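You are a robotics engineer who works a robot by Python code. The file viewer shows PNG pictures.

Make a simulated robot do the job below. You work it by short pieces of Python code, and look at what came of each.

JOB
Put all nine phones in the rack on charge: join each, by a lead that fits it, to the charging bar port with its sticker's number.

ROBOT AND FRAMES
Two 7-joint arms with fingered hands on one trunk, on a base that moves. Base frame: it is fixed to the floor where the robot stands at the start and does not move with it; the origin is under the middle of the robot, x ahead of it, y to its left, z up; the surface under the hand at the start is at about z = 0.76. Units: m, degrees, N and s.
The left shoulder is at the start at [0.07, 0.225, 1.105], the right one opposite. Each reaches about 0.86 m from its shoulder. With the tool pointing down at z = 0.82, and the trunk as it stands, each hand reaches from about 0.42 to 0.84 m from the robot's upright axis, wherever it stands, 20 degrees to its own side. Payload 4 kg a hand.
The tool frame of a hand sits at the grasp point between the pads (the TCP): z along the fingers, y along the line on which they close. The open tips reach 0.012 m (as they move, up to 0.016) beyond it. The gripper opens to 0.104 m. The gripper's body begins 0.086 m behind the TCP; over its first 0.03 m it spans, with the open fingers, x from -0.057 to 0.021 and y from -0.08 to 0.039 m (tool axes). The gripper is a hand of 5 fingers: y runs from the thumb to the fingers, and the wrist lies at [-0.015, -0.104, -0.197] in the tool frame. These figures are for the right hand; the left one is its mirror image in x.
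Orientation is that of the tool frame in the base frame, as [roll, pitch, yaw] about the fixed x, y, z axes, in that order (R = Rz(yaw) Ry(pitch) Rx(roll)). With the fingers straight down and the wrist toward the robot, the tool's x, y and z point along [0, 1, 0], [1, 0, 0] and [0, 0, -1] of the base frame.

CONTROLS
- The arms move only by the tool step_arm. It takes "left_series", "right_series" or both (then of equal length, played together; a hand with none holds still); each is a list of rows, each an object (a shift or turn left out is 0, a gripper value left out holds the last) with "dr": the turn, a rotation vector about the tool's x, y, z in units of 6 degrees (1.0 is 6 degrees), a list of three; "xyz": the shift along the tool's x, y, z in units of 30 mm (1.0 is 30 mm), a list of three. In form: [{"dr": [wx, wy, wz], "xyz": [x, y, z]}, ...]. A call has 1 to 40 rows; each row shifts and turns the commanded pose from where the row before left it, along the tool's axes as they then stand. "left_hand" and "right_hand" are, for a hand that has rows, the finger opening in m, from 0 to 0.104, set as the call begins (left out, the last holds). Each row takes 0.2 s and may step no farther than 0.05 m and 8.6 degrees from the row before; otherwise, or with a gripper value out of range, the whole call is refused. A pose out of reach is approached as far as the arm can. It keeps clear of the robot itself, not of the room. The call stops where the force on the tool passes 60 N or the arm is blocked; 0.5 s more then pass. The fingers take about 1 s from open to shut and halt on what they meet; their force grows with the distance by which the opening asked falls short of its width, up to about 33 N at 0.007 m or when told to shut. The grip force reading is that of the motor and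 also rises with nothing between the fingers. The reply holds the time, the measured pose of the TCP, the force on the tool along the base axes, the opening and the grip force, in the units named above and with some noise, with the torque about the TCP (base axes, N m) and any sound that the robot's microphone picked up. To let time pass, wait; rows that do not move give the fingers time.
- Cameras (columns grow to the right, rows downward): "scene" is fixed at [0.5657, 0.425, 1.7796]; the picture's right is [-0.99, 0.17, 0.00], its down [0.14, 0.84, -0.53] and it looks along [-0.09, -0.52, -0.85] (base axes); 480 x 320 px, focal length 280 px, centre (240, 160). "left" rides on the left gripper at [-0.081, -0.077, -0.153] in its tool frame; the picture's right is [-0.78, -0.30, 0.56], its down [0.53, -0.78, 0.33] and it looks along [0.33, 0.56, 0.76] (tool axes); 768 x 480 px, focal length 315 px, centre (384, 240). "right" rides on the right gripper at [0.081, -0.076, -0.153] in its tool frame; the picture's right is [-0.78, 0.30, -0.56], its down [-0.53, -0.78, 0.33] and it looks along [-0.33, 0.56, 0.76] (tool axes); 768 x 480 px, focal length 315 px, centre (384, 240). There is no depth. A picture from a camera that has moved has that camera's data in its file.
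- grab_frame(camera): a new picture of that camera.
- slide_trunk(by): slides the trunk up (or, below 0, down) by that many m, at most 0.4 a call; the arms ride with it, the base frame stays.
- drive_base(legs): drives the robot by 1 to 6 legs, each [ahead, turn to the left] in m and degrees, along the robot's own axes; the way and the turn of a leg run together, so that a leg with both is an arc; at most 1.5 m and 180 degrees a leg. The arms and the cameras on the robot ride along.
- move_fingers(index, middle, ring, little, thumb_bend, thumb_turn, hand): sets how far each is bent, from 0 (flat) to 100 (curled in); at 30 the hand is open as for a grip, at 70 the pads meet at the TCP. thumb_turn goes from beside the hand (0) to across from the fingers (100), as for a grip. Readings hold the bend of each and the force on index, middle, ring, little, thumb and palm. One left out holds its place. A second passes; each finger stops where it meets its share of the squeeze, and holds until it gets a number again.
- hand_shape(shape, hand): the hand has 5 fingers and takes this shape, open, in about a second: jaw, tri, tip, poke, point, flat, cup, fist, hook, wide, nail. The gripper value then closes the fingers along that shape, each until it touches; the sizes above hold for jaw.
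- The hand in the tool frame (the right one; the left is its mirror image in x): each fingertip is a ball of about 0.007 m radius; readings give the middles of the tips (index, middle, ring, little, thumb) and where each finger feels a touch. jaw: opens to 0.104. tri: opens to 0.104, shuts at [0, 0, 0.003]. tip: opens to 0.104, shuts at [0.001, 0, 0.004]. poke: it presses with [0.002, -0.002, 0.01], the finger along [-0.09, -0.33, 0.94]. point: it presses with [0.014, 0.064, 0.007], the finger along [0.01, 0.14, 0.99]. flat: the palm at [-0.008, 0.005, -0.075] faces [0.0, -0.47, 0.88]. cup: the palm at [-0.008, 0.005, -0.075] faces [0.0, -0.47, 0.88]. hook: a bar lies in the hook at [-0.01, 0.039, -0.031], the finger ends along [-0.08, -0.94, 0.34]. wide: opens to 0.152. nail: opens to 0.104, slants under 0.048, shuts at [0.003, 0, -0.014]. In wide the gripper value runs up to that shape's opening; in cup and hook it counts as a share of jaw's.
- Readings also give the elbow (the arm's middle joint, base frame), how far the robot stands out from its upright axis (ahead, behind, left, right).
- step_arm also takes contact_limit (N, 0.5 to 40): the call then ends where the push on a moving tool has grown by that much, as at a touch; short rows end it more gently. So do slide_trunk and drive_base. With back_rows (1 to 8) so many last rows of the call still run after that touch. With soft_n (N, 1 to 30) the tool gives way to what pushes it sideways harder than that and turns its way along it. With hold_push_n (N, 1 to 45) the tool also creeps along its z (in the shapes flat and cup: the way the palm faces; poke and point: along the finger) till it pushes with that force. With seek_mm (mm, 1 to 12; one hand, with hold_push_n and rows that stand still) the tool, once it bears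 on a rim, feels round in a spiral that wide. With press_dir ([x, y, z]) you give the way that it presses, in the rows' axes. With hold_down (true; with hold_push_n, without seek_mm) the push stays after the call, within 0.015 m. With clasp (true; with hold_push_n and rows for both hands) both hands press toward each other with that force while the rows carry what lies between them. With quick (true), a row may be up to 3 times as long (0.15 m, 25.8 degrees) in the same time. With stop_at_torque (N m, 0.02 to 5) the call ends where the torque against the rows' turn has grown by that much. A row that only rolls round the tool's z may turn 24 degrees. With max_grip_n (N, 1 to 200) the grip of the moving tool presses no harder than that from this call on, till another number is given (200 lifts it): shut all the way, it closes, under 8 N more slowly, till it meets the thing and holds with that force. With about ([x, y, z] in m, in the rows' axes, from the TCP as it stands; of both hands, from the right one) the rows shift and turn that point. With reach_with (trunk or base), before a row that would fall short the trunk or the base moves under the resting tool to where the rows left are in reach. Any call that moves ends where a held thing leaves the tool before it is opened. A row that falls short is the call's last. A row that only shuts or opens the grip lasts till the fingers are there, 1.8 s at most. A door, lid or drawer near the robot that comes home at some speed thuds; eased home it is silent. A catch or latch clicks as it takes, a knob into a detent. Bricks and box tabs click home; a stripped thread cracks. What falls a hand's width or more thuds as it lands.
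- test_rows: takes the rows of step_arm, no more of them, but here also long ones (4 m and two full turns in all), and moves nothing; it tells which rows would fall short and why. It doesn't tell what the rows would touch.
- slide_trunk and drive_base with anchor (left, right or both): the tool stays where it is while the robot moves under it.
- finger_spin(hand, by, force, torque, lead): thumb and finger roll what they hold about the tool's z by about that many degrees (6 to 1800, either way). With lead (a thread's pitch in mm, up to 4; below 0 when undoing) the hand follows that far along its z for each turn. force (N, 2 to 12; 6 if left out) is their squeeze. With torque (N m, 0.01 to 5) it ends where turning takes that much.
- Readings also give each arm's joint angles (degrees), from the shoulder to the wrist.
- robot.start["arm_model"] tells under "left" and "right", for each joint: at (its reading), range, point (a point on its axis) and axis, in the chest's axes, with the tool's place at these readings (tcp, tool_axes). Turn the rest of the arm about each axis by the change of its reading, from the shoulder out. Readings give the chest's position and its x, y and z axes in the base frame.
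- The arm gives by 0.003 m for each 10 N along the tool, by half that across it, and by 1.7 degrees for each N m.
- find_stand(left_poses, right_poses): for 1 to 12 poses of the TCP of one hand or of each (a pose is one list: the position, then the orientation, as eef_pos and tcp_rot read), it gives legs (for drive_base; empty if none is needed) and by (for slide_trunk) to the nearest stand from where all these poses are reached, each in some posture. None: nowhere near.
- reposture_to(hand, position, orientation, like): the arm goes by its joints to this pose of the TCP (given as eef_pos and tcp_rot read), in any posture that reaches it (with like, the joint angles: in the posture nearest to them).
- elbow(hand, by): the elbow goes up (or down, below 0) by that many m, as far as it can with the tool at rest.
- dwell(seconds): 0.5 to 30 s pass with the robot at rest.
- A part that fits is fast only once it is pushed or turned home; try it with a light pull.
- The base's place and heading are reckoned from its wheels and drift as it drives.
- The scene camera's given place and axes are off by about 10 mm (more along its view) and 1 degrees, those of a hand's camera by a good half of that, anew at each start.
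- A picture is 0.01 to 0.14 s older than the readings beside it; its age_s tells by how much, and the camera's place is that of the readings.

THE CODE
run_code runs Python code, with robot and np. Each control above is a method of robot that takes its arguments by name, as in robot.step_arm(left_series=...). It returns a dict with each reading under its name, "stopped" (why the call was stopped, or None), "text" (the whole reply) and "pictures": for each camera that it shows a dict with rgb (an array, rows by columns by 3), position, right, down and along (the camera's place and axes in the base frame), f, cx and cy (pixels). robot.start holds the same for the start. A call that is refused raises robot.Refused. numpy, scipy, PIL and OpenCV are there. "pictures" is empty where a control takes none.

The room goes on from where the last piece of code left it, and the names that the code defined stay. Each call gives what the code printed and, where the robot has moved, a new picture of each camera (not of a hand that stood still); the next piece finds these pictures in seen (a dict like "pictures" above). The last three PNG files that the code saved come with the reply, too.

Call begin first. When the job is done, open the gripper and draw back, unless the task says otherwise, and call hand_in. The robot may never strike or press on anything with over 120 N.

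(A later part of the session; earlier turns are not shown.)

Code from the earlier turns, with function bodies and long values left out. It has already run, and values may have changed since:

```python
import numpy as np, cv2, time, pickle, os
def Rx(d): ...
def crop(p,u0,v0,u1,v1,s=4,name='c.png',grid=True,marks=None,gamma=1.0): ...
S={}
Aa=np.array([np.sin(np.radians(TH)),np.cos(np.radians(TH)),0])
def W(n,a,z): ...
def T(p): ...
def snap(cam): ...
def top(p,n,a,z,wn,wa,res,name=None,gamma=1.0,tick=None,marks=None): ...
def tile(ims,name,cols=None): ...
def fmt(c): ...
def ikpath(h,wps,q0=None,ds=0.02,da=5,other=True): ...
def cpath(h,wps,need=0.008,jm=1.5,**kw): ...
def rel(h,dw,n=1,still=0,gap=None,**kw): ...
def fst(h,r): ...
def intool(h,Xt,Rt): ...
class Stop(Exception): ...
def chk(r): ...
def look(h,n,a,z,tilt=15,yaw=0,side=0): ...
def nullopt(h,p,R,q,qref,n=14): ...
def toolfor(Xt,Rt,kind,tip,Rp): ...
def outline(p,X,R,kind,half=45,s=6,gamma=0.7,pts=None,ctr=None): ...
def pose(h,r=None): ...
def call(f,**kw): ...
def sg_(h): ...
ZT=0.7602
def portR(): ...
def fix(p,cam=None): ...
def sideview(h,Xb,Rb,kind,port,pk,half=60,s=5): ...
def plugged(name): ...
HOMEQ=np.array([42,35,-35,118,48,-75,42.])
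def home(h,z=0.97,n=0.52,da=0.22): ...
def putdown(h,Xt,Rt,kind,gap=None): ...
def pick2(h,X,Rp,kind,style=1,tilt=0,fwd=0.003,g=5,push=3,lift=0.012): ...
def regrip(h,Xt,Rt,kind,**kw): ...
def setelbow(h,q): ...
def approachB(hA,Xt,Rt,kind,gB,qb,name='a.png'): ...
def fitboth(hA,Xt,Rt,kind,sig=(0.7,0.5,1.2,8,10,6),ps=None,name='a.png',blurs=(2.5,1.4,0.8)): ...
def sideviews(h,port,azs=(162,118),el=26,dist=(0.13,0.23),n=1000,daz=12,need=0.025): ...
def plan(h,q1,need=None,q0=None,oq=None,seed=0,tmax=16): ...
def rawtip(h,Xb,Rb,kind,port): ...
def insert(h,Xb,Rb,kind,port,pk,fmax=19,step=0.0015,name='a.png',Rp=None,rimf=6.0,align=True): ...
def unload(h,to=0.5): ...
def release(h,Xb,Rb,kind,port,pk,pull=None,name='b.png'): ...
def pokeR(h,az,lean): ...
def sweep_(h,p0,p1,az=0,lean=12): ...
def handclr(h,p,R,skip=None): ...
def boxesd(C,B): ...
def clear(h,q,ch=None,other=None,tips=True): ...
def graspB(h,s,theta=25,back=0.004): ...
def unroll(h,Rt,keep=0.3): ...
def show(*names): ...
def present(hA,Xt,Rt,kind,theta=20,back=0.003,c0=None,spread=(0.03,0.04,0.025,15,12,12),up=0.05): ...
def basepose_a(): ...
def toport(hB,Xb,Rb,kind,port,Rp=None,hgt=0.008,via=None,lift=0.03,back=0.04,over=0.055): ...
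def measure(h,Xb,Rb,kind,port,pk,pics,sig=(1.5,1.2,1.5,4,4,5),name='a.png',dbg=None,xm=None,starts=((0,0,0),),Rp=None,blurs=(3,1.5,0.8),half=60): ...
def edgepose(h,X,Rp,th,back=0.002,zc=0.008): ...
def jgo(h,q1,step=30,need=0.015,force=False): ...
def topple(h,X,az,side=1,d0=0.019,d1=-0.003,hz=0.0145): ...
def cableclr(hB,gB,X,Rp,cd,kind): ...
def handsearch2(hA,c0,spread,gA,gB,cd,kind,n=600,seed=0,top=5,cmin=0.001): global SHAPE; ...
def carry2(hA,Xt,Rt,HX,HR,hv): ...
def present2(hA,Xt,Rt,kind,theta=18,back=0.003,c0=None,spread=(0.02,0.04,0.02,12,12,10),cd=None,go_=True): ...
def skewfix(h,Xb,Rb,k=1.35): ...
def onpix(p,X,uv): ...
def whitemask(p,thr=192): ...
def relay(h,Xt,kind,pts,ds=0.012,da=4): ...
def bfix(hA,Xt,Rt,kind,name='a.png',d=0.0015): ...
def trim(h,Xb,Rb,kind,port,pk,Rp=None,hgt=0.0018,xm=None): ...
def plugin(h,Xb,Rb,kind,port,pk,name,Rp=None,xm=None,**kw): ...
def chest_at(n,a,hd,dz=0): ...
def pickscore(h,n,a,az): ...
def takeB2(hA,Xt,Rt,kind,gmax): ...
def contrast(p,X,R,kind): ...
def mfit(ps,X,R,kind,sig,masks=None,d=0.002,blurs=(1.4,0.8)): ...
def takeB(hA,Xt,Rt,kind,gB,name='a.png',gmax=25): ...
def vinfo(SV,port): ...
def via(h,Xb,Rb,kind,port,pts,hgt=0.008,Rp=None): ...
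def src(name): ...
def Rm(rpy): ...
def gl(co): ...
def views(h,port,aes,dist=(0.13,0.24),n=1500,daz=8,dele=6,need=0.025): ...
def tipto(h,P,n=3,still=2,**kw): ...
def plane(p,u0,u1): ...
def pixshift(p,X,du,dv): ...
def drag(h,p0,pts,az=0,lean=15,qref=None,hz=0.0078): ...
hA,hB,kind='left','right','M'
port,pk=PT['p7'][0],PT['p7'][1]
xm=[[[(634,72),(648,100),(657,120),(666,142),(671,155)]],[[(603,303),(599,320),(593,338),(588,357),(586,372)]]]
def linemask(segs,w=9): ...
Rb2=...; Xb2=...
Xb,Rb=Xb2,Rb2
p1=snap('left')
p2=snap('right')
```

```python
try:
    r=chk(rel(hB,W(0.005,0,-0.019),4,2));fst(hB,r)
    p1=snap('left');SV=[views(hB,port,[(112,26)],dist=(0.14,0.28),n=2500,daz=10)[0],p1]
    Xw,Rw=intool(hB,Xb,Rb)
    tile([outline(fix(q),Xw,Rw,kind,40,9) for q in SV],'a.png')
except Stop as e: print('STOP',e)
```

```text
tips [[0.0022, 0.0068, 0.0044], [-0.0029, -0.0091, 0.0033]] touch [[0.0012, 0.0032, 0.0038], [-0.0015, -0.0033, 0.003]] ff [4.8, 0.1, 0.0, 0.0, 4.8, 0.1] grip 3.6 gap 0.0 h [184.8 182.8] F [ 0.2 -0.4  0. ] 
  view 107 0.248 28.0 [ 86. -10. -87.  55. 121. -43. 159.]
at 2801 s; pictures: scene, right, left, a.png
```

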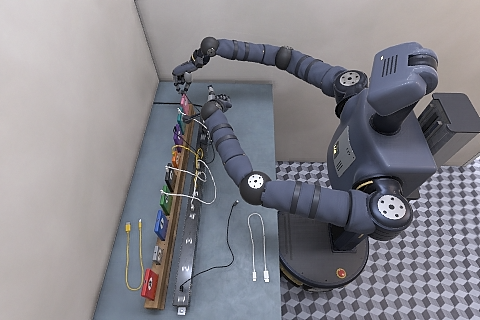

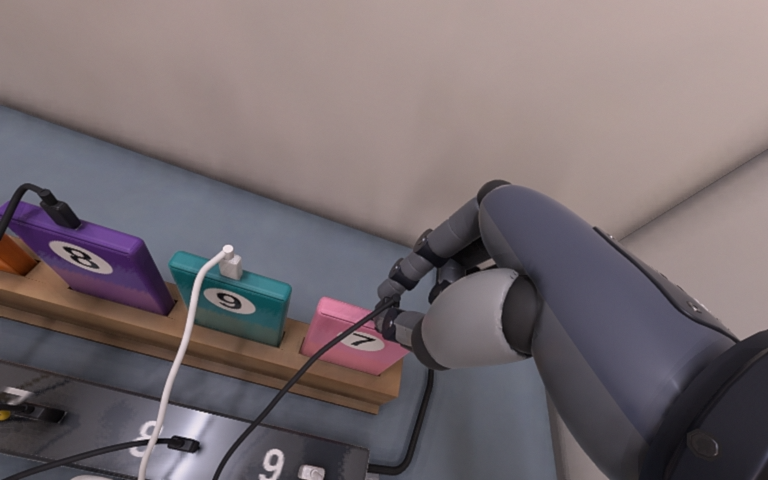

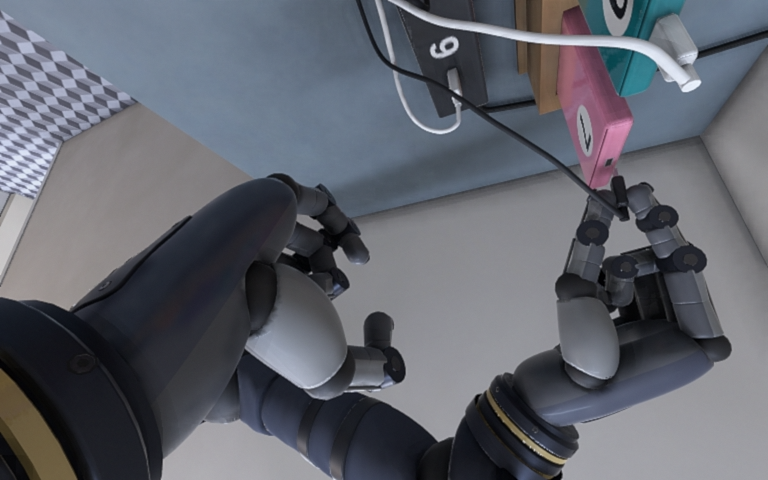

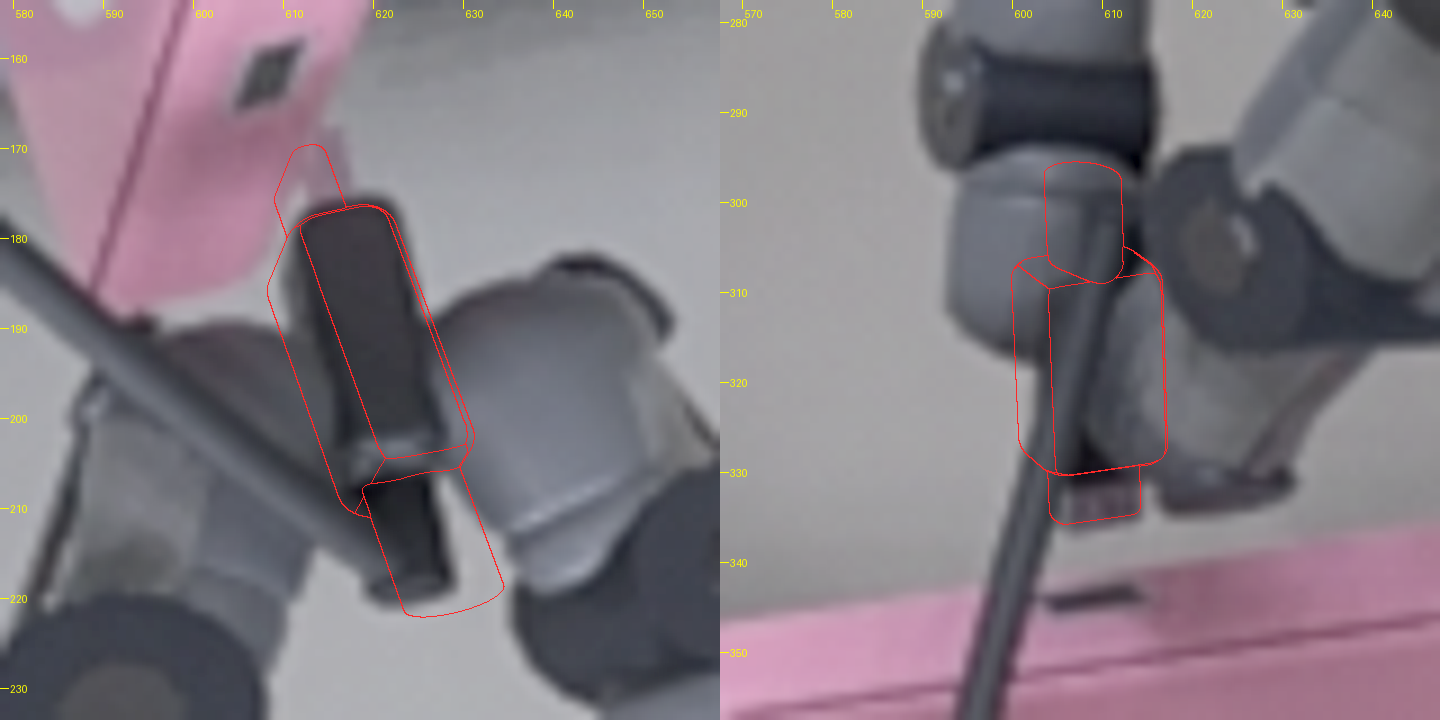

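```python
xm=[[[(575,179),(590,192),(605,205),(618,215)]],[[(610,302),(605,325),(599,345),(595,360)]]]
Xb2,Rb2=measure(hB,Xb,Rb,kind,port,pk,SV,sig=(1.2,1.2,1.2,10,6,6),blurs=(1.6,0.8),starts=((0,0,0),(0,0,0,-12),(0,0,0,12),(0,-1.5,5,-12),(0,-1.5,5,12)),half=40,xm=xm,xr=[(608.3,161.9),(609.0,344.0)])
```

```text
rim score 1.00 [-0.6 -0.2 -0.1]
  rim score 1.00 [ 0.2 -0.2  0.5]
fit2 M x 1.0(0.1) y -1.1(0.2) z -0.1(0.1) R -6.8(0.7) P -4.1(0.2) Y 2.2(0.7) rms 8.0 
fit2 M x 1.0(0.1) y -0.9(0.2) z -0.3(0.0) R 4.5(0.7) P -4.8(0.2) Y -0.2(0.7) rms 7.8 
fit2 M x 1.2(0.1) y -1.2(0.2) z 0.1(0.1) R -20.0(0.6) P -5.7(0.3) Y -0.2(0.6) rms 7.5 
fit2 M x 1.4(0.1) y -0.7(0.3) z 0.1(0.0) R 4.2(0.7) P -2.9(0.2) Y 1.5(0.9) rms 8.3 
fit2 M x 1.2(0.1) y -0.3(0.2) z 0.3(0.1) R -20.4(0.6) P -2.8(0.2) Y 1.1(0.7) rms 8.3 
  tip-port mm [ 1.92 -1.9   6.15] turn n,a,z deg [-0.6 -5.6  8.2] Xb [-0.0022 -0.0002  0.0081]
at 2801 s; pictures: a.png
```

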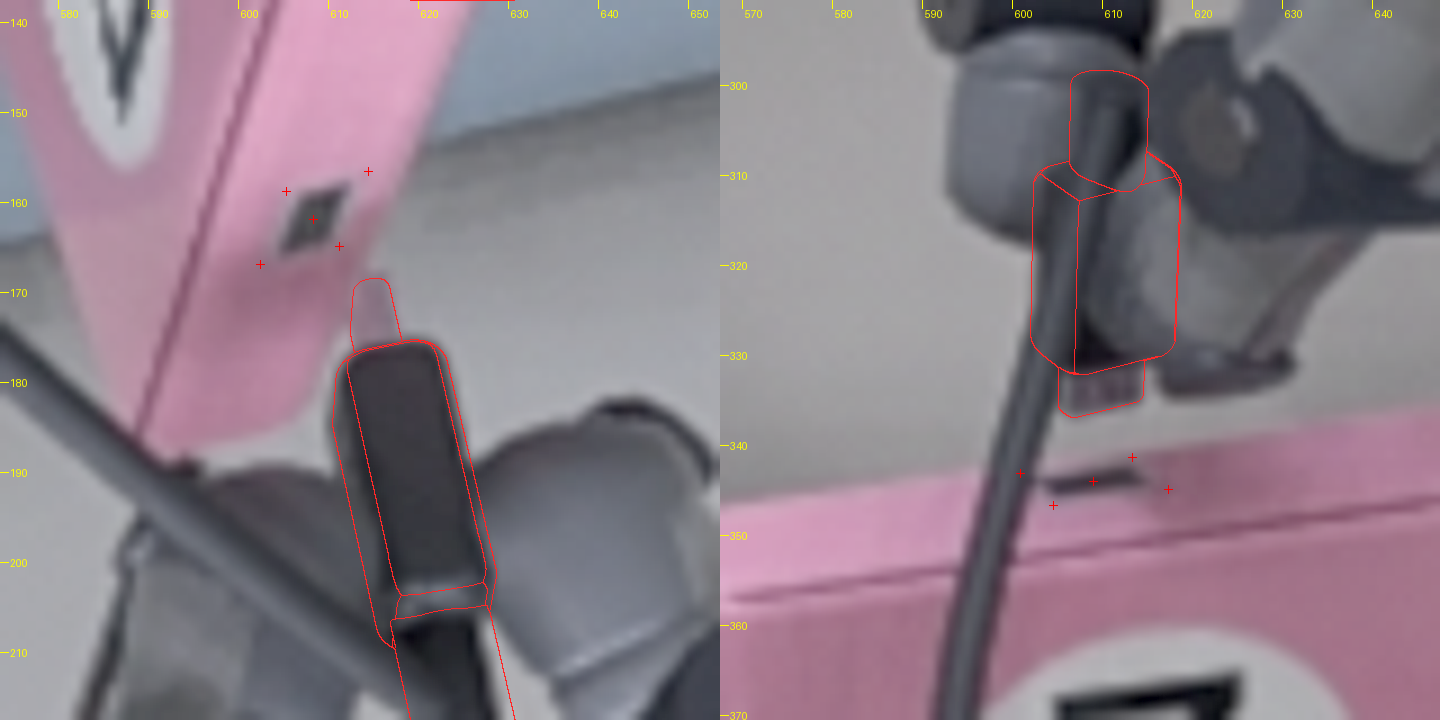

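```python
Xb,Rb=Xb2,Rb2
try:
    r=chk(rel(hB,[0,0,0],4,0,max_grip_n=7));fst(hB,r)
    pi,Ri=toolfor(Xb,Rb,kind,port+[0,0,0.004],portR())
    qs,m=ikpath(hB,[(pi,Ri)]);print(fmt(m),handclr(hB,pi,Ri,skip='p7'))
    chk(cpath(hB,[(pi,Ri)],da=3,still=3,nmin=4));fst(hB,S)
    SV=[snap('left')]+views(hB,port,[(160,24)],dist=(0.14,0.30),n=3000,daz=8)
    Xw,Rw=intool(hB,Xb,Rb)
    tile([outline(fix(q),Xw,Rw,kind,40,9) for q in SV],'a.png')
except Stop as e: print('STOP',e)
```

```text
tips [[0.0009, 0.0076, 0.0045], [-0.0029, -0.0092, 0.0037]] touch [[-0.0009, 0.0019, 0.0041], [-0.002, -0.0043, 0.0027]] ff [4.3, 0.0, 0.1, 0.0, 4.3, 0.0] grip 3.5 gap 0.0007 h [184.6 182.6] F [-0.3  0.2 -0.1] 
{'table': 0.208, 'bar': 0.168, 'rack': 0.138, 'phones': 0.05, 'wall': 0.102, 'body': 0.309, 'other': 0.071, 'jm': 48.071} [(7, (np.float64(0.021), 4)), (9, (np.float64(0.051), 0))]
  tips [[0.0009, 0.0076, 0.0045], [-0.0029, -0.0092, 0.0037]] touch [[-0.0008, 0.0023, 0.0041], [-0.0022, -0.0038, 0.0024]] ff [4.3, 0.0, 0.0, 0.0, 4.4, 0.0] grip 3.3 gap 0.0007 h [181.7 181.5] F [-0.3  0.1  0.1] 
  view 153 0.315 23.0 [ 109.  -11. -116.   87.   32.  -78.  108.]
at 2818 s; pictures: scene, right, left, a.png
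```

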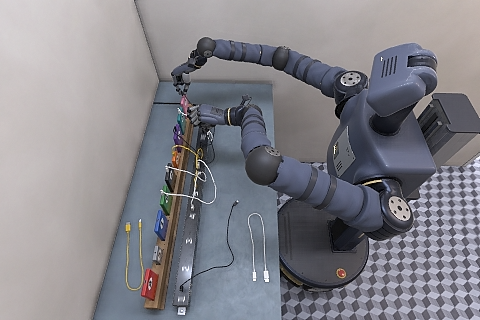

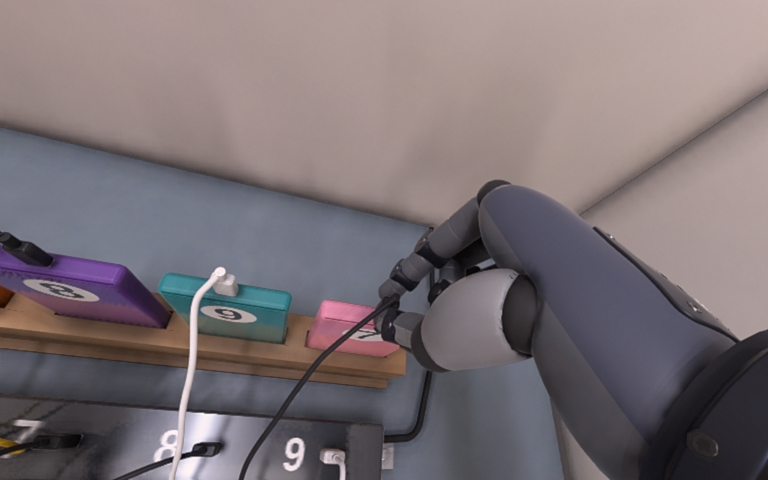

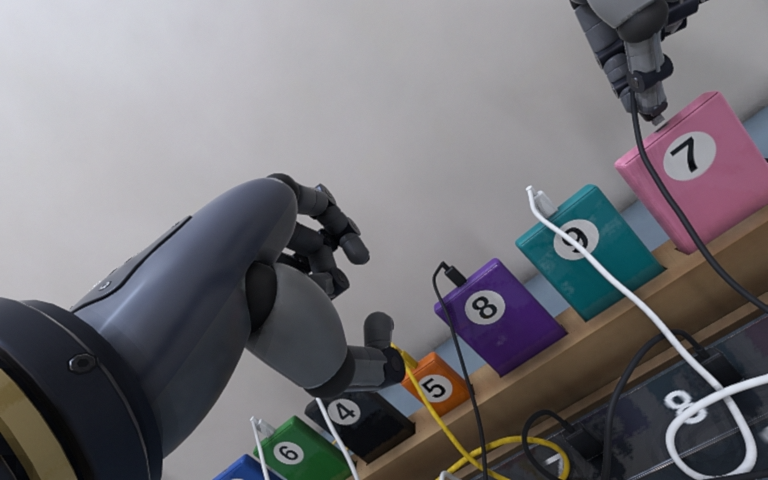

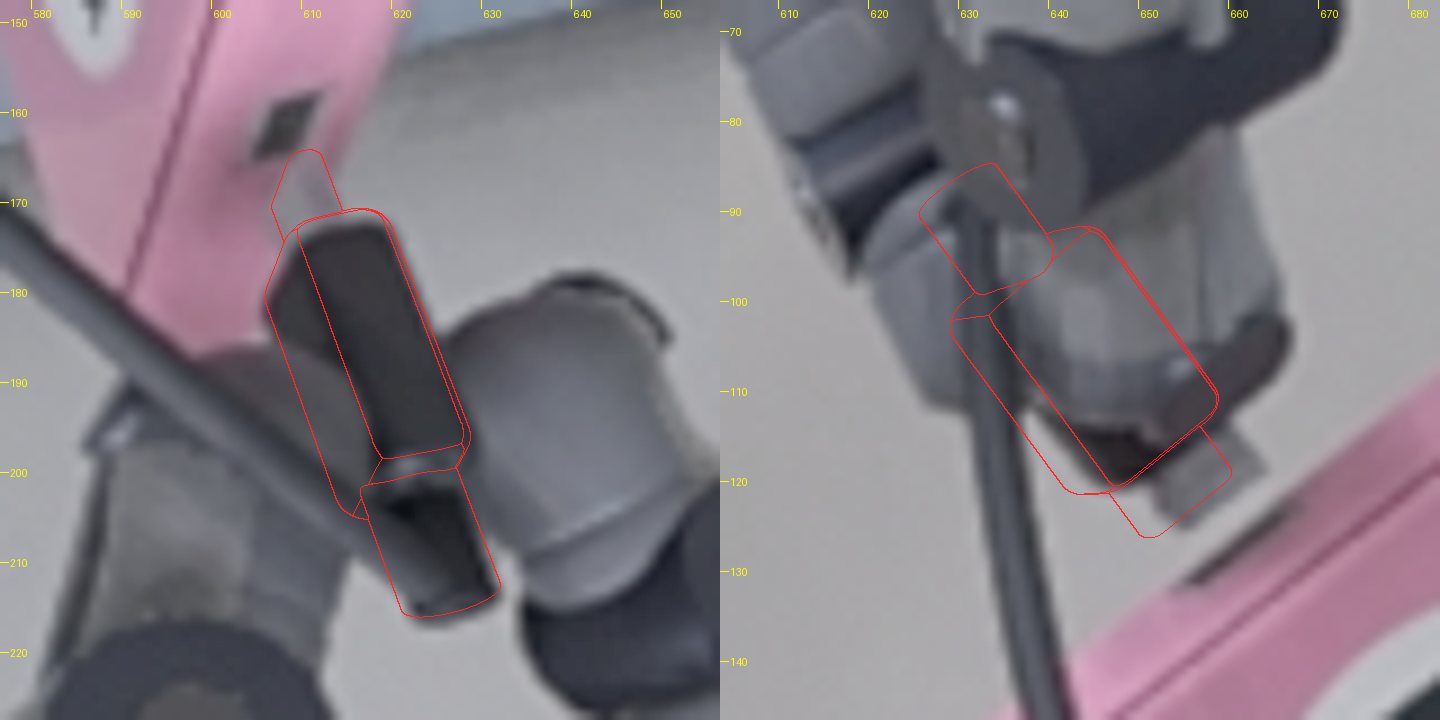

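```python
xm=[[[(575,171),(590,184),(605,198),(616,209)]],[[(632,90),(634,110),(637,130),(641,150)]]]
Xb2,Rb2=measure(hB,Xb,Rb,kind,port,pk,SV,sig=(1.2,1.2,1.2,8,5,5),blurs=(1.6,0.8),starts=((0,0,0),(0,-1.5,0),(0,-1.5,0,8),(0,-1.5,-5,-8),(0,-1.5,-5,0)),half=40,xm=xm,xr=[(608.5,161.5),(661.1,127.3)])
```

```text
rim score 1.00 [-0.7 -0.1 -0.1]
  rim score 1.00 [0.7 0.5 1. ]
fit2 M x -0.4(0.1) y -0.4(0.1) z -0.7(0.1) R 4.1(0.9) P 1.1(0.3) Y -0.5(0.6) rms 6.9 
fit2 M x -0.3(0.1) y 1.0(0.1) z -0.6(0.1) R 4.2(0.9) P 1.1(0.3) Y -0.4(0.6) rms 6.9 
fit2 M x -0.4(0.1) y 1.0(0.1) z -0.8(0.1) R -3.3(0.9) P 1.0(0.4) Y -0.6(0.6) rms 6.8 
fit2 M x -0.5(0.1) y 1.1(0.1) z -0.5(0.1) R 12.0(0.9) P 1.0(0.3) Y 4.6(0.6) rms 6.9 
fit2 M x -0.5(0.1) y 1.0(0.1) z -0.7(0.1) R 4.1(0.9) P 1.2(0.3) Y 4.5(0.6) rms 6.9 
  tip-port mm [-0.95 -0.3   4.4 ] turn n,a,z deg [-0.8  1.1 -4.5] Xb [-0.0026 -0.0007  0.0076]
at 2818 s; pictures: a.png
```

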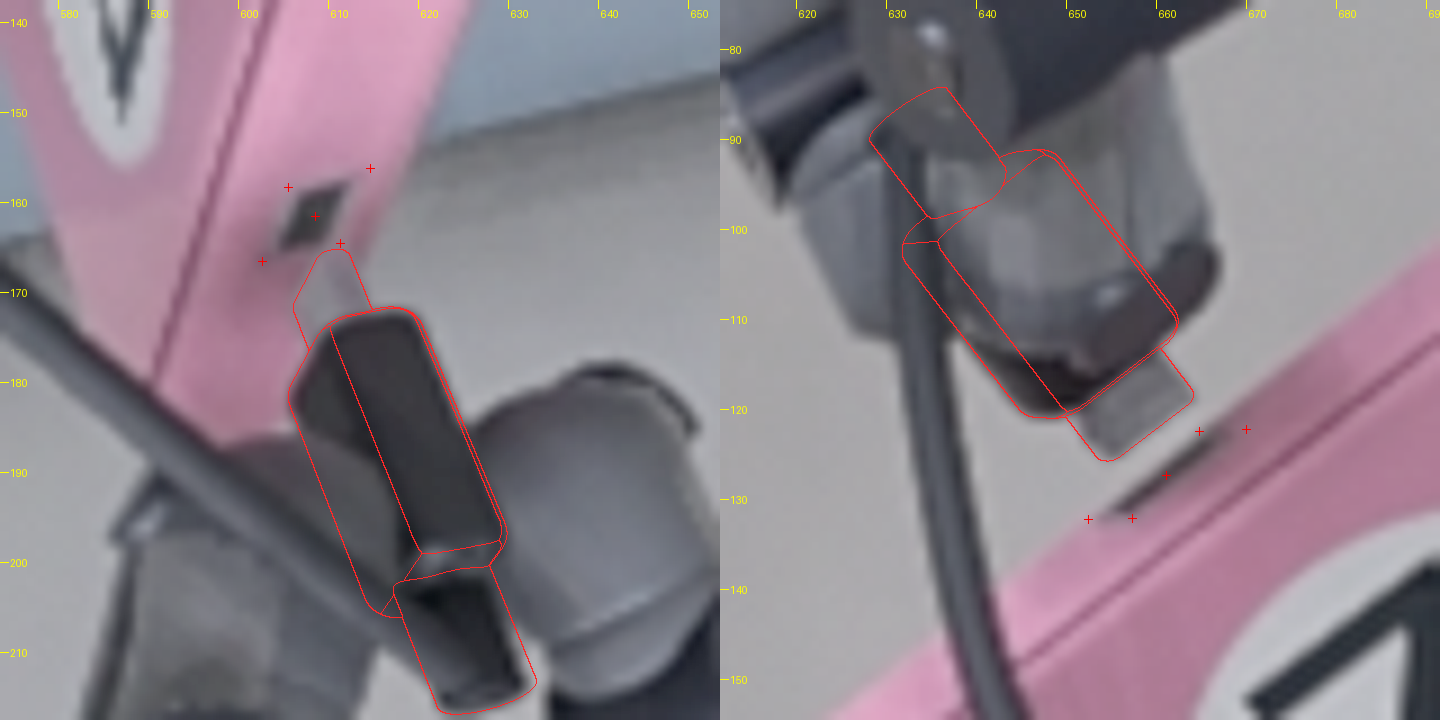

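```python
Xb,Rb=Xb2,Rb2@Rx(-2)
def steps(h,n,d=0.001,fmax=9,half=30):
    ims=[]
    for k in range(n):
        r=rel(h,[0,0,-d],1,3);F=T(r[h+'_mean force']);f=np.array(r[h+'_fingertips']);dd=f[0]-f[4]
        print(rawtip(h,Xb,Rb,kind,port).round(1),F.round(1),'ff',np.round(r[h+'_finger forces'],1)[[0,4]],'skew %.0f'%np.degrees(np.arctan2(-dd[0],dd[1])))
        ims.append(sideview(h,Xb,Rb,kind,port,pk,half,6))
        if 'snap' in r['text'] or F[2]>fmax or r['stopped']: break
    return ims,'snap' in r['text']
try:
    im=trim(hB,Xb,Rb,kind,port,pk,xm=xm[1])
    ims,sn=steps(hB,4,0.001,3)
    tile([im.resize((360,360))]+ims,'a.png',5)
except Stop as e: print('STOP',e)
```

```text
trim 0.82 mm along [0.46 0.89 0.  ] rms 8.6
[-0.2  0.2  0.9] [0.  0.  0.1] ff [4.3 4.5] skew -12
[-0.7  0.7  0.3] [-0.3 -0.1  0.8] ff [4.4 4.6] skew -12
[-0.7  0.5 -0.2] [-0.6  0.1  1.6] ff [4.7 4.7] skew -12
[-1.1 -0.1 -0.9] [ 0.3 -0.1  2.3] ff [7.1 7. ] skew -16
at 2824 s; pictures: scene, right, a.png
```

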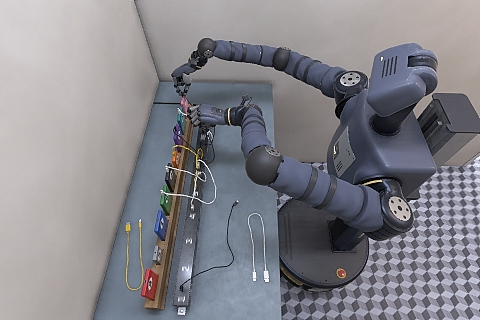

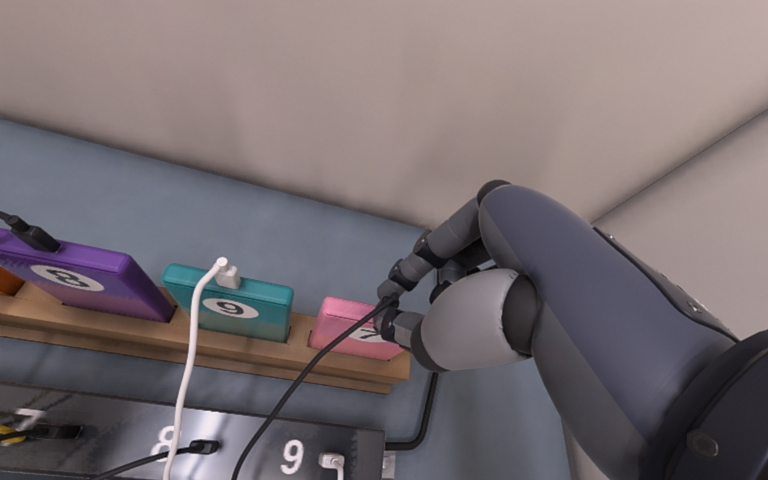

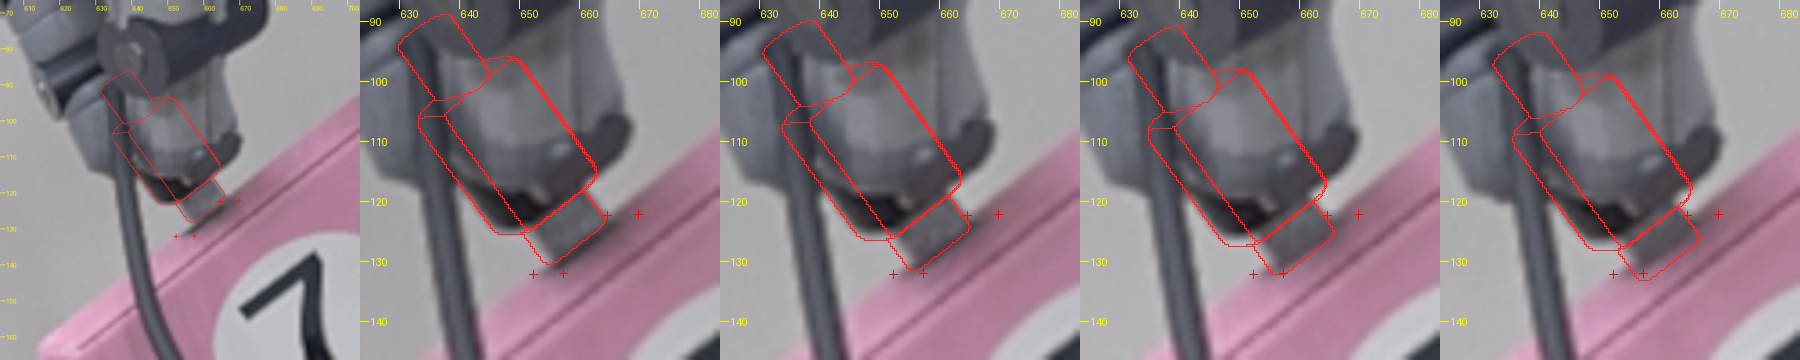

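```python
ps_=[snap('left') for i in range(4)];pm=dict(ps_[0]);pm['rgb']=np.mean([q['rgb'] for q in ps_],0).astype(np.uint8)
tile([crop(SV[1],640,105,680,145,16,None,gamma=0.8),crop(pm,640,105,680,145,16,None,gamma=0.8)],'a.png')
```

```text
at 2824 s; pictures: a.png
```

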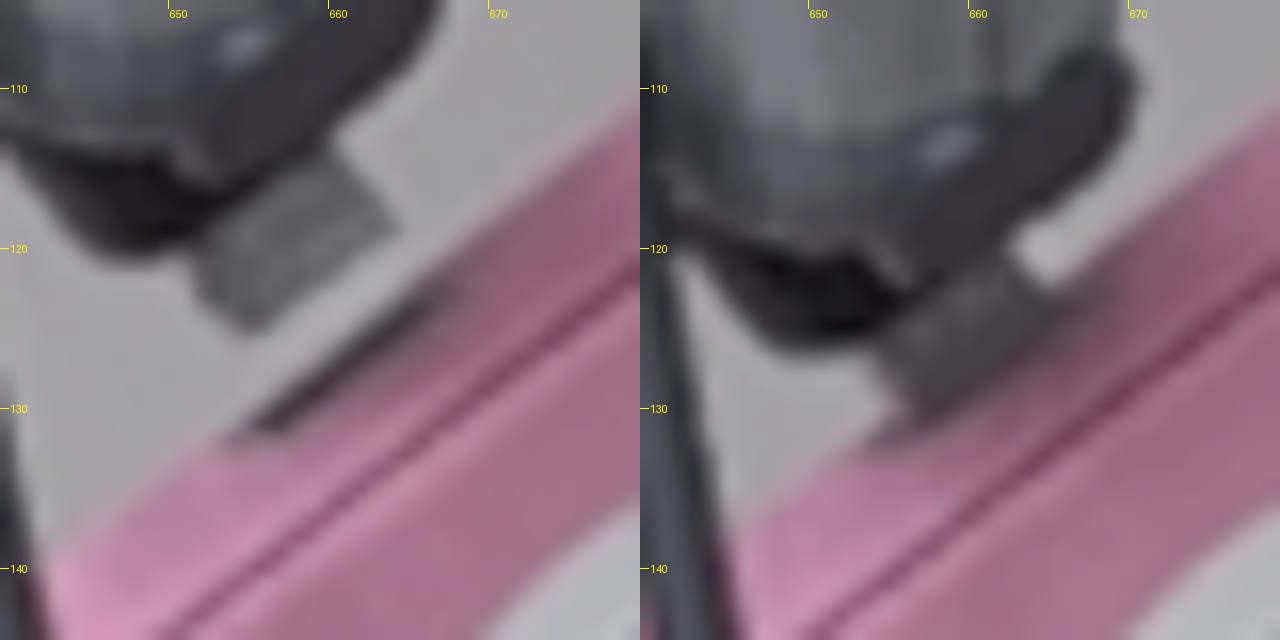

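```python
try:
    ims,sn=steps(hB,4,0.001,5.5)
    tile(ims,'a.png',4)
except Stop as e: print('STOP',e)
```

```text
[-1.3  0.1 -1.2] [ 0.4 -0.   3.4] ff [8.9 8.7] skew -12
[-1.   0.5 -1.3] [0.3 0.4 4. ] ff [9.  8.8] skew -12
[ 0.1  0.4 -2.1] [ 0.5 -0.1  4.4] ff [9.1 9. ] skew -12
[ 0.2  0.5 -2.1] [-0.3 -0.1  4.9] ff [9.  8.9] skew -12
at 2828 s; pictures: scene, a.png
```

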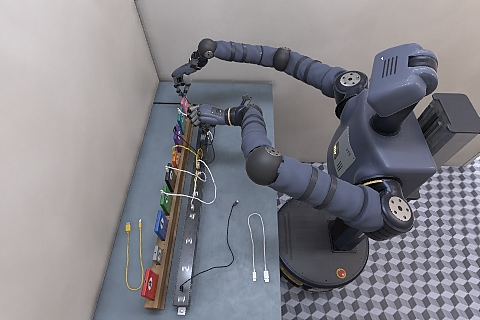

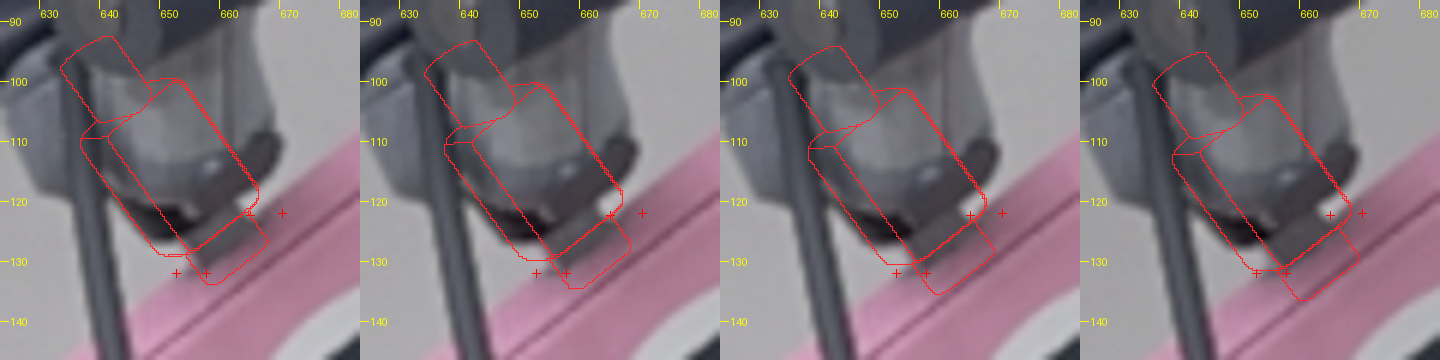

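```python
try:
    r=chk(rel(hB,[0,0,0],4,0,max_grip_n=13));fst(hB,r)
    ims,sn=steps(hB,6,0.001,10.5)
    tile(ims,'a.png',3)
except Stop as e: print('STOP',e)
```

```text
tips [[0.001, 0.0068, 0.0038], [-0.0013, -0.0078, 0.003]] touch [[0.0016, 0.0038, 0.004], [-0.0013, -0.0036, 0.0042]] ff [14.1, 0.0, 0.1, 0.0, 14.2, 0.1] grip 13.1 gap 0.0 h [172.8 172.8] F [0.2 0.3 4.7] 
[ 0.   0.8 -2.4] [-0.2  0.3  5.4] ff [14.3 14.3] skew -9
[-0.9  1.4 -2.3] [-0.2 -0.1  5.8] ff [14.4 14.5] skew -9
[-0.3  1.6 -3.7] [-0.3  0.2  6.8] ff [14.2 14.7] skew -9
[-0.3  1.1 -4.1] [-0.1  0.1  7.6] ff [14.2 14.7] skew -9
[ 0.6  1.7 -3.7] [-0.2  0.5  7.9] ff [14.3 14.7] skew -9
[-0.   3.4 -5.1] [-0.7  0.2  8.9] ff [14.3 14.7] skew -12
at 2835 s; pictures: scene, a.png
```

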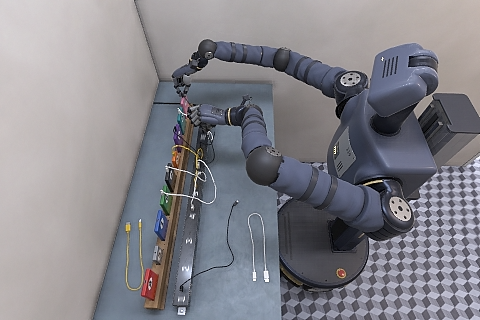

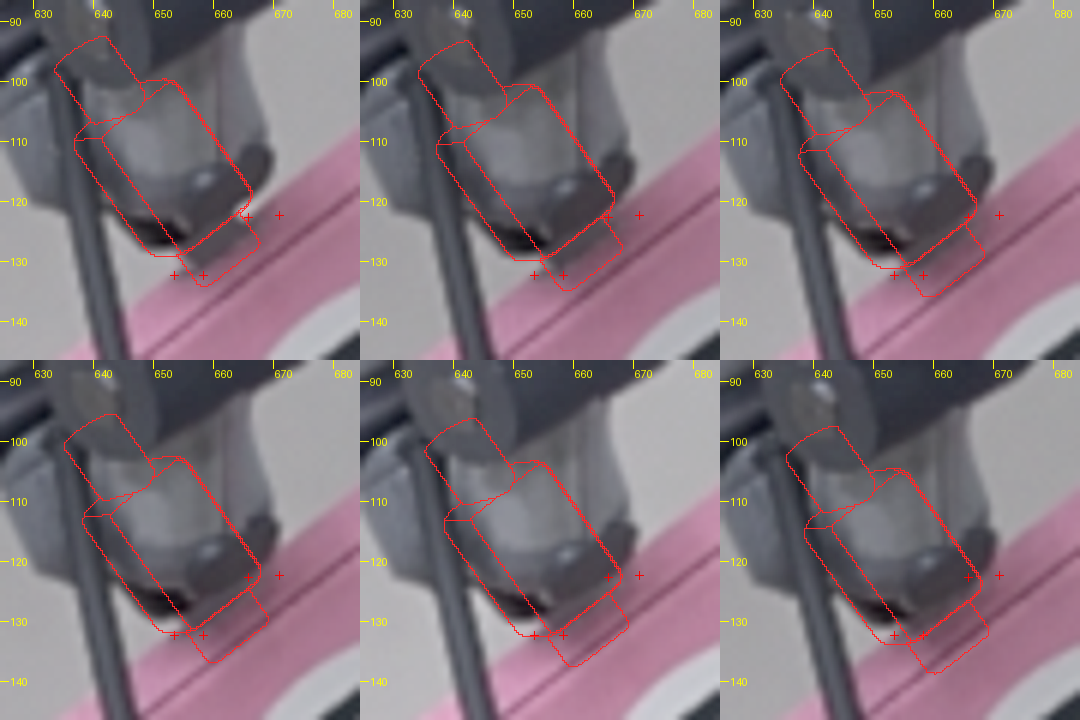

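```python
try:
    rel(hB,-Aa*0.0008,1,2)
    ims,sn=steps(hB,5,0.001,13.5);print(sn)
    tile(ims,'a.png',3)
except Stop as e: print('STOP',e)
```

```text
[-0.   0.3 -4.7] [-0.4  0.4  9. ] ff [14.4 15.1] skew -12
  > heard: snap
[-0.3  0.  -6. ] [-0.3  0.3  7.8] ff [14.2 15. ] skew -12
True
at 2837 s; pictures: scene, a.png
```

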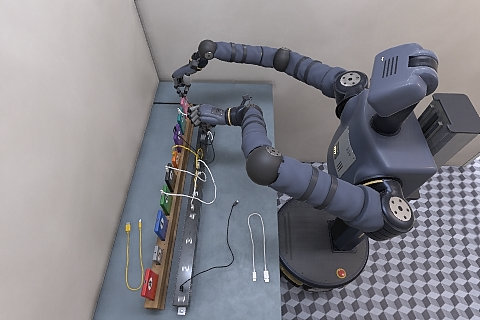

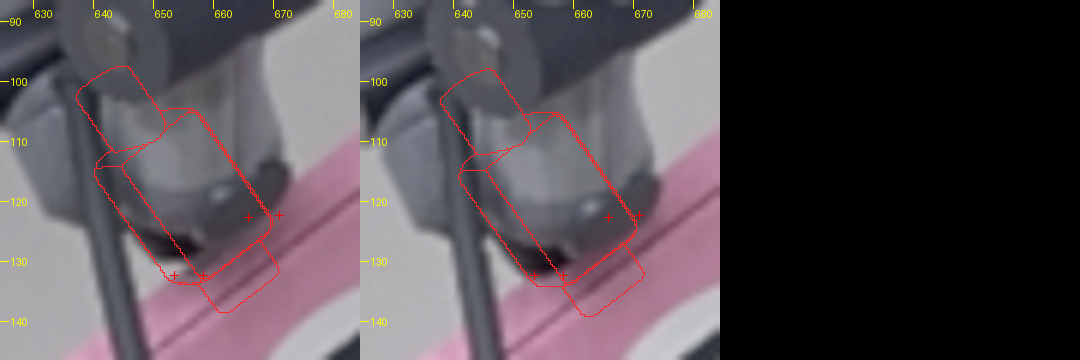

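```python
try:
    r=rel(hB,[0,0,-0.0012],1,3);print(T(r[hB+'_mean force']).round(1))
    release(hB,Xb,Rb,kind,port,pk,name='a.png');plugged('p7')
except Stop as e: print('STOP',e)
```

```text
[-0.3 -0.5  9. ]
  force before opening 0.93
at 2853 s; pictures: scene, right, a.png
```

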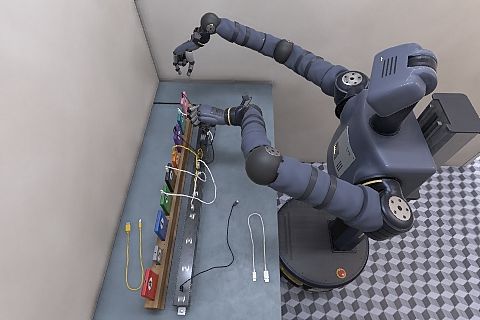

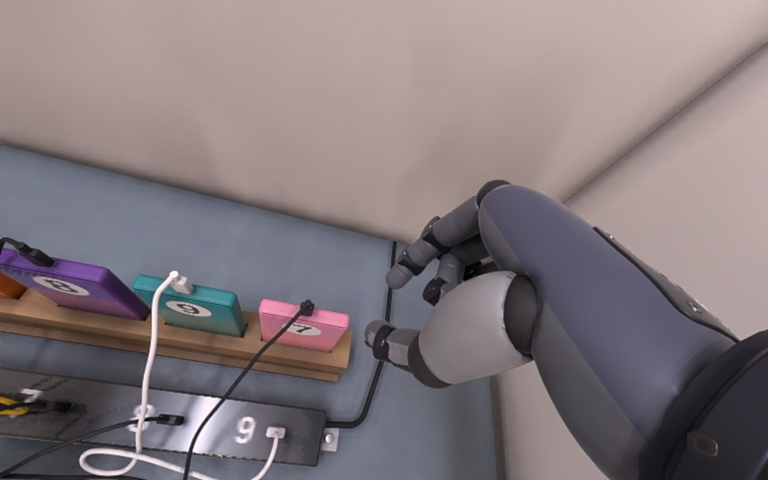

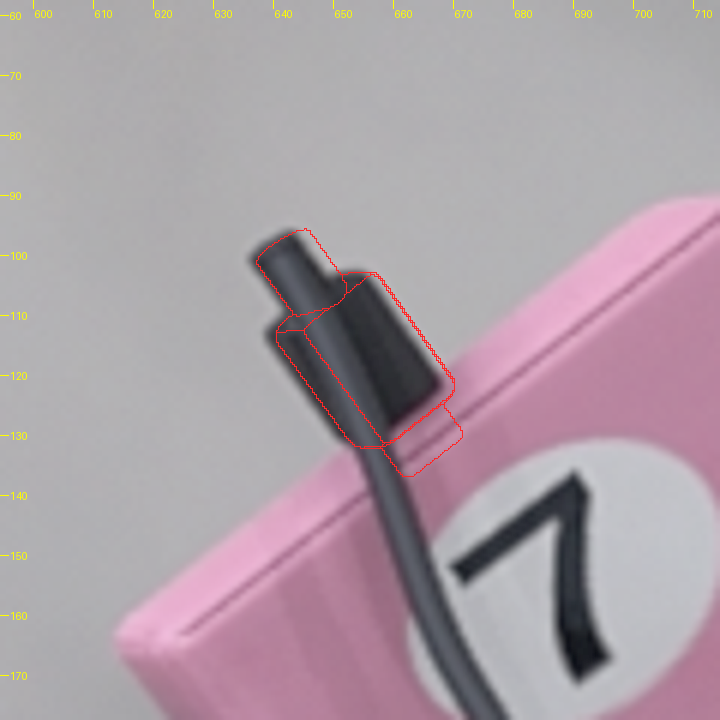

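```python
try:
    home('left',1.05,da=0.2)
    chk(rel('right',W(-0.08,0.03,0.02),3,1));home('right',1.03,da=0.22)
    p=look('left',0.45,0.24,1.04,tilt=5)
    top(p,0.50,0.25,ZT+0.003,0.36,0.6,0.0005,'a.png',0.8)
except Stop as e: print('STOP',e)
for h in('left','right'):
    for n,a in((0.378,0.355),(0.39,0.2),(0.40,0.1)):
        print(h,n,a,[(az,round(float(pickscore(h,n,a,az)[0]),2)) for az in (0,45,90,120)])
```

```text
left 0.378 0.355 [(0, 0.69), (45, 0.69), (90, -9.0), (120, -9.0)]
left 0.39 0.2 [(0, 0.95), (45, 0.31), (90, -9.0), (120, 0.21)]
left 0.4 0.1 [(0, 1.08), (45, 0.49), (90, 0.44), (120, 0.14)]
right 0.378 0.355 [(0, 0.22), (45, -9.0), (90, -9.0), (120, -9.0)]
right 0.39 0.2 [(0, 1.4), (45, 1.03), (90, 0.35), (120, -9.0)]
right 0.4 0.1 [(0, 1.4), (45, 1.4), (90, 1.08), (120, 0.71)]
at 2869 s; pictures: scene, right, left, a.png
```

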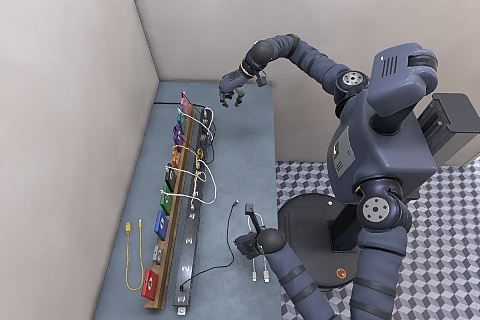

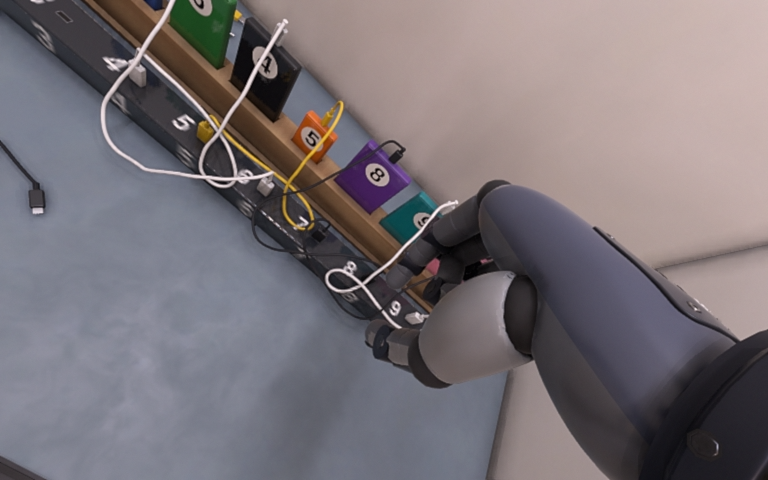

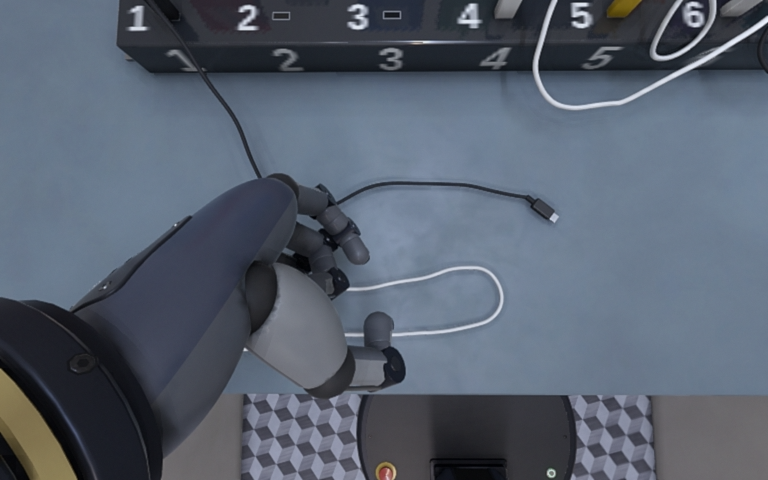

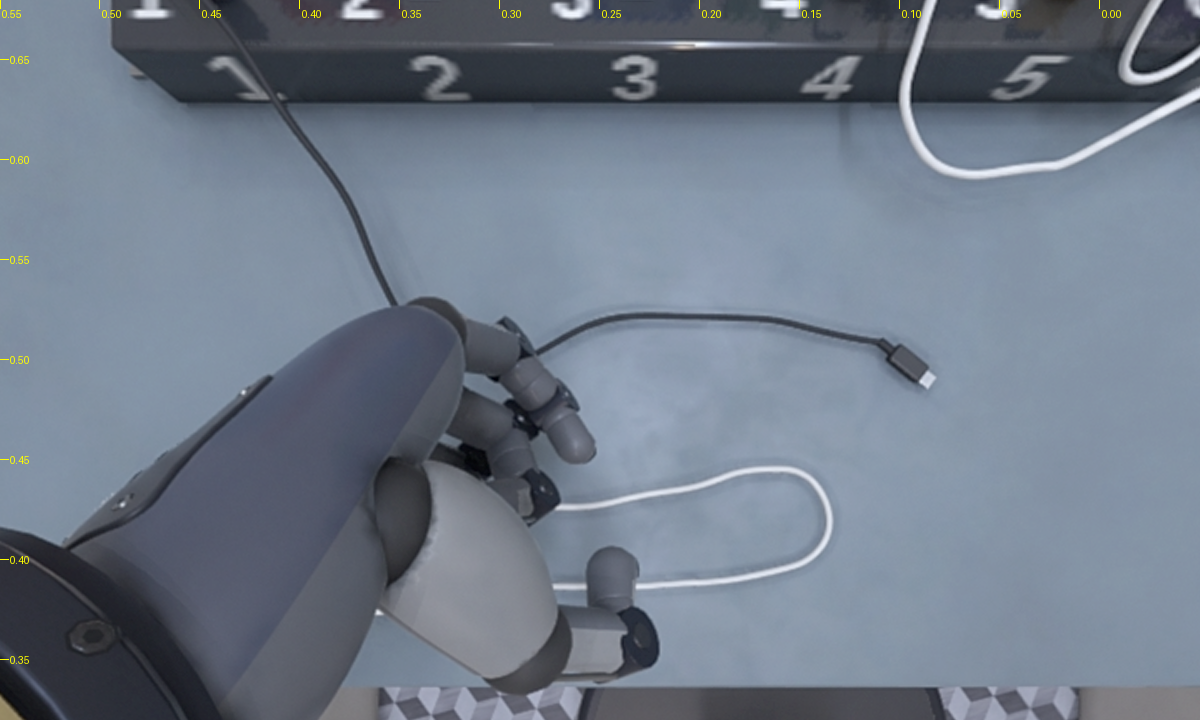

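```python
h='right'
try:
    home('left',1.05,da=0.27)
except Stop as e: print('STOP',e)
chk(call(robot.hand_shape,shape='poke',hand=h));call(robot.dwell,seconds=0.8)
tip=np.array(S[h+'_fingertips'][0]);print(tip)
def pk_(h,n,a,hz,az,lean):
    Rk=pokeR(h,az,lean);return W(n,a,ZT+hz)-Rk@np.array(S[h+'_fingertips'][0]),Rk
for a0,a1 in((70,30),(55,20),(85,45)):
    wps=[pk_(h,0.418,0.165,0.008,a0,8),pk_(h,0.425,0.0,0.008,(a0+a1)/2,8),pk_(h,0.43,-0.2,0.008,a1,8)]
    qs0=nullopt(h,*wps[0],np.array(HOMEQ,float),np.array(HOMEQ,float))
    if not qs0: print(a0,'none');continue
    qs,m=ikpath(h,wps,q0=qs0[0]);print(a0,a1,qs0[0].round(),qs[-1].round(),fmt(m))
```

```text
[0.0016 0.0007 0.0028]
70 30 [ 34.  27. -69. 114.  43. -35.   4.] [-41.  70.   1. 129.  17.  -7.  41.] {'table': 0.012, 'bar': 0.159, 'rack': 0.229, 'phones': 0.261, 'wall': 0.043, 'body': 0.067, 'other': 0.255, 'jm': 12.07}
55 20 [ 17.  20. -58. 119.  17. -45.  15.] [-41.  59.   2. 134.   8. -19.  45.] {'table': 0.012, 'bar': 0.168, 'rack': 0.238, 'phones': 0.271, 'wall': 0.07, 'body': 0.057, 'other': 0.257, 'jm': 7.794}
85 45 [  65.   28. -100.  106.   88.  -13.  -22.] [  77.   88. -123.  121.   39.   13.   25.] {'table': 0.012, 'bar': 0.152, 'rack': 0.218, 'phones': 0.249, 'wall': 0.024, 'body': 0.095, 'other': 0.252, 'jm': 19.181}
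at 2876 s; pictures: scene, right, left
```

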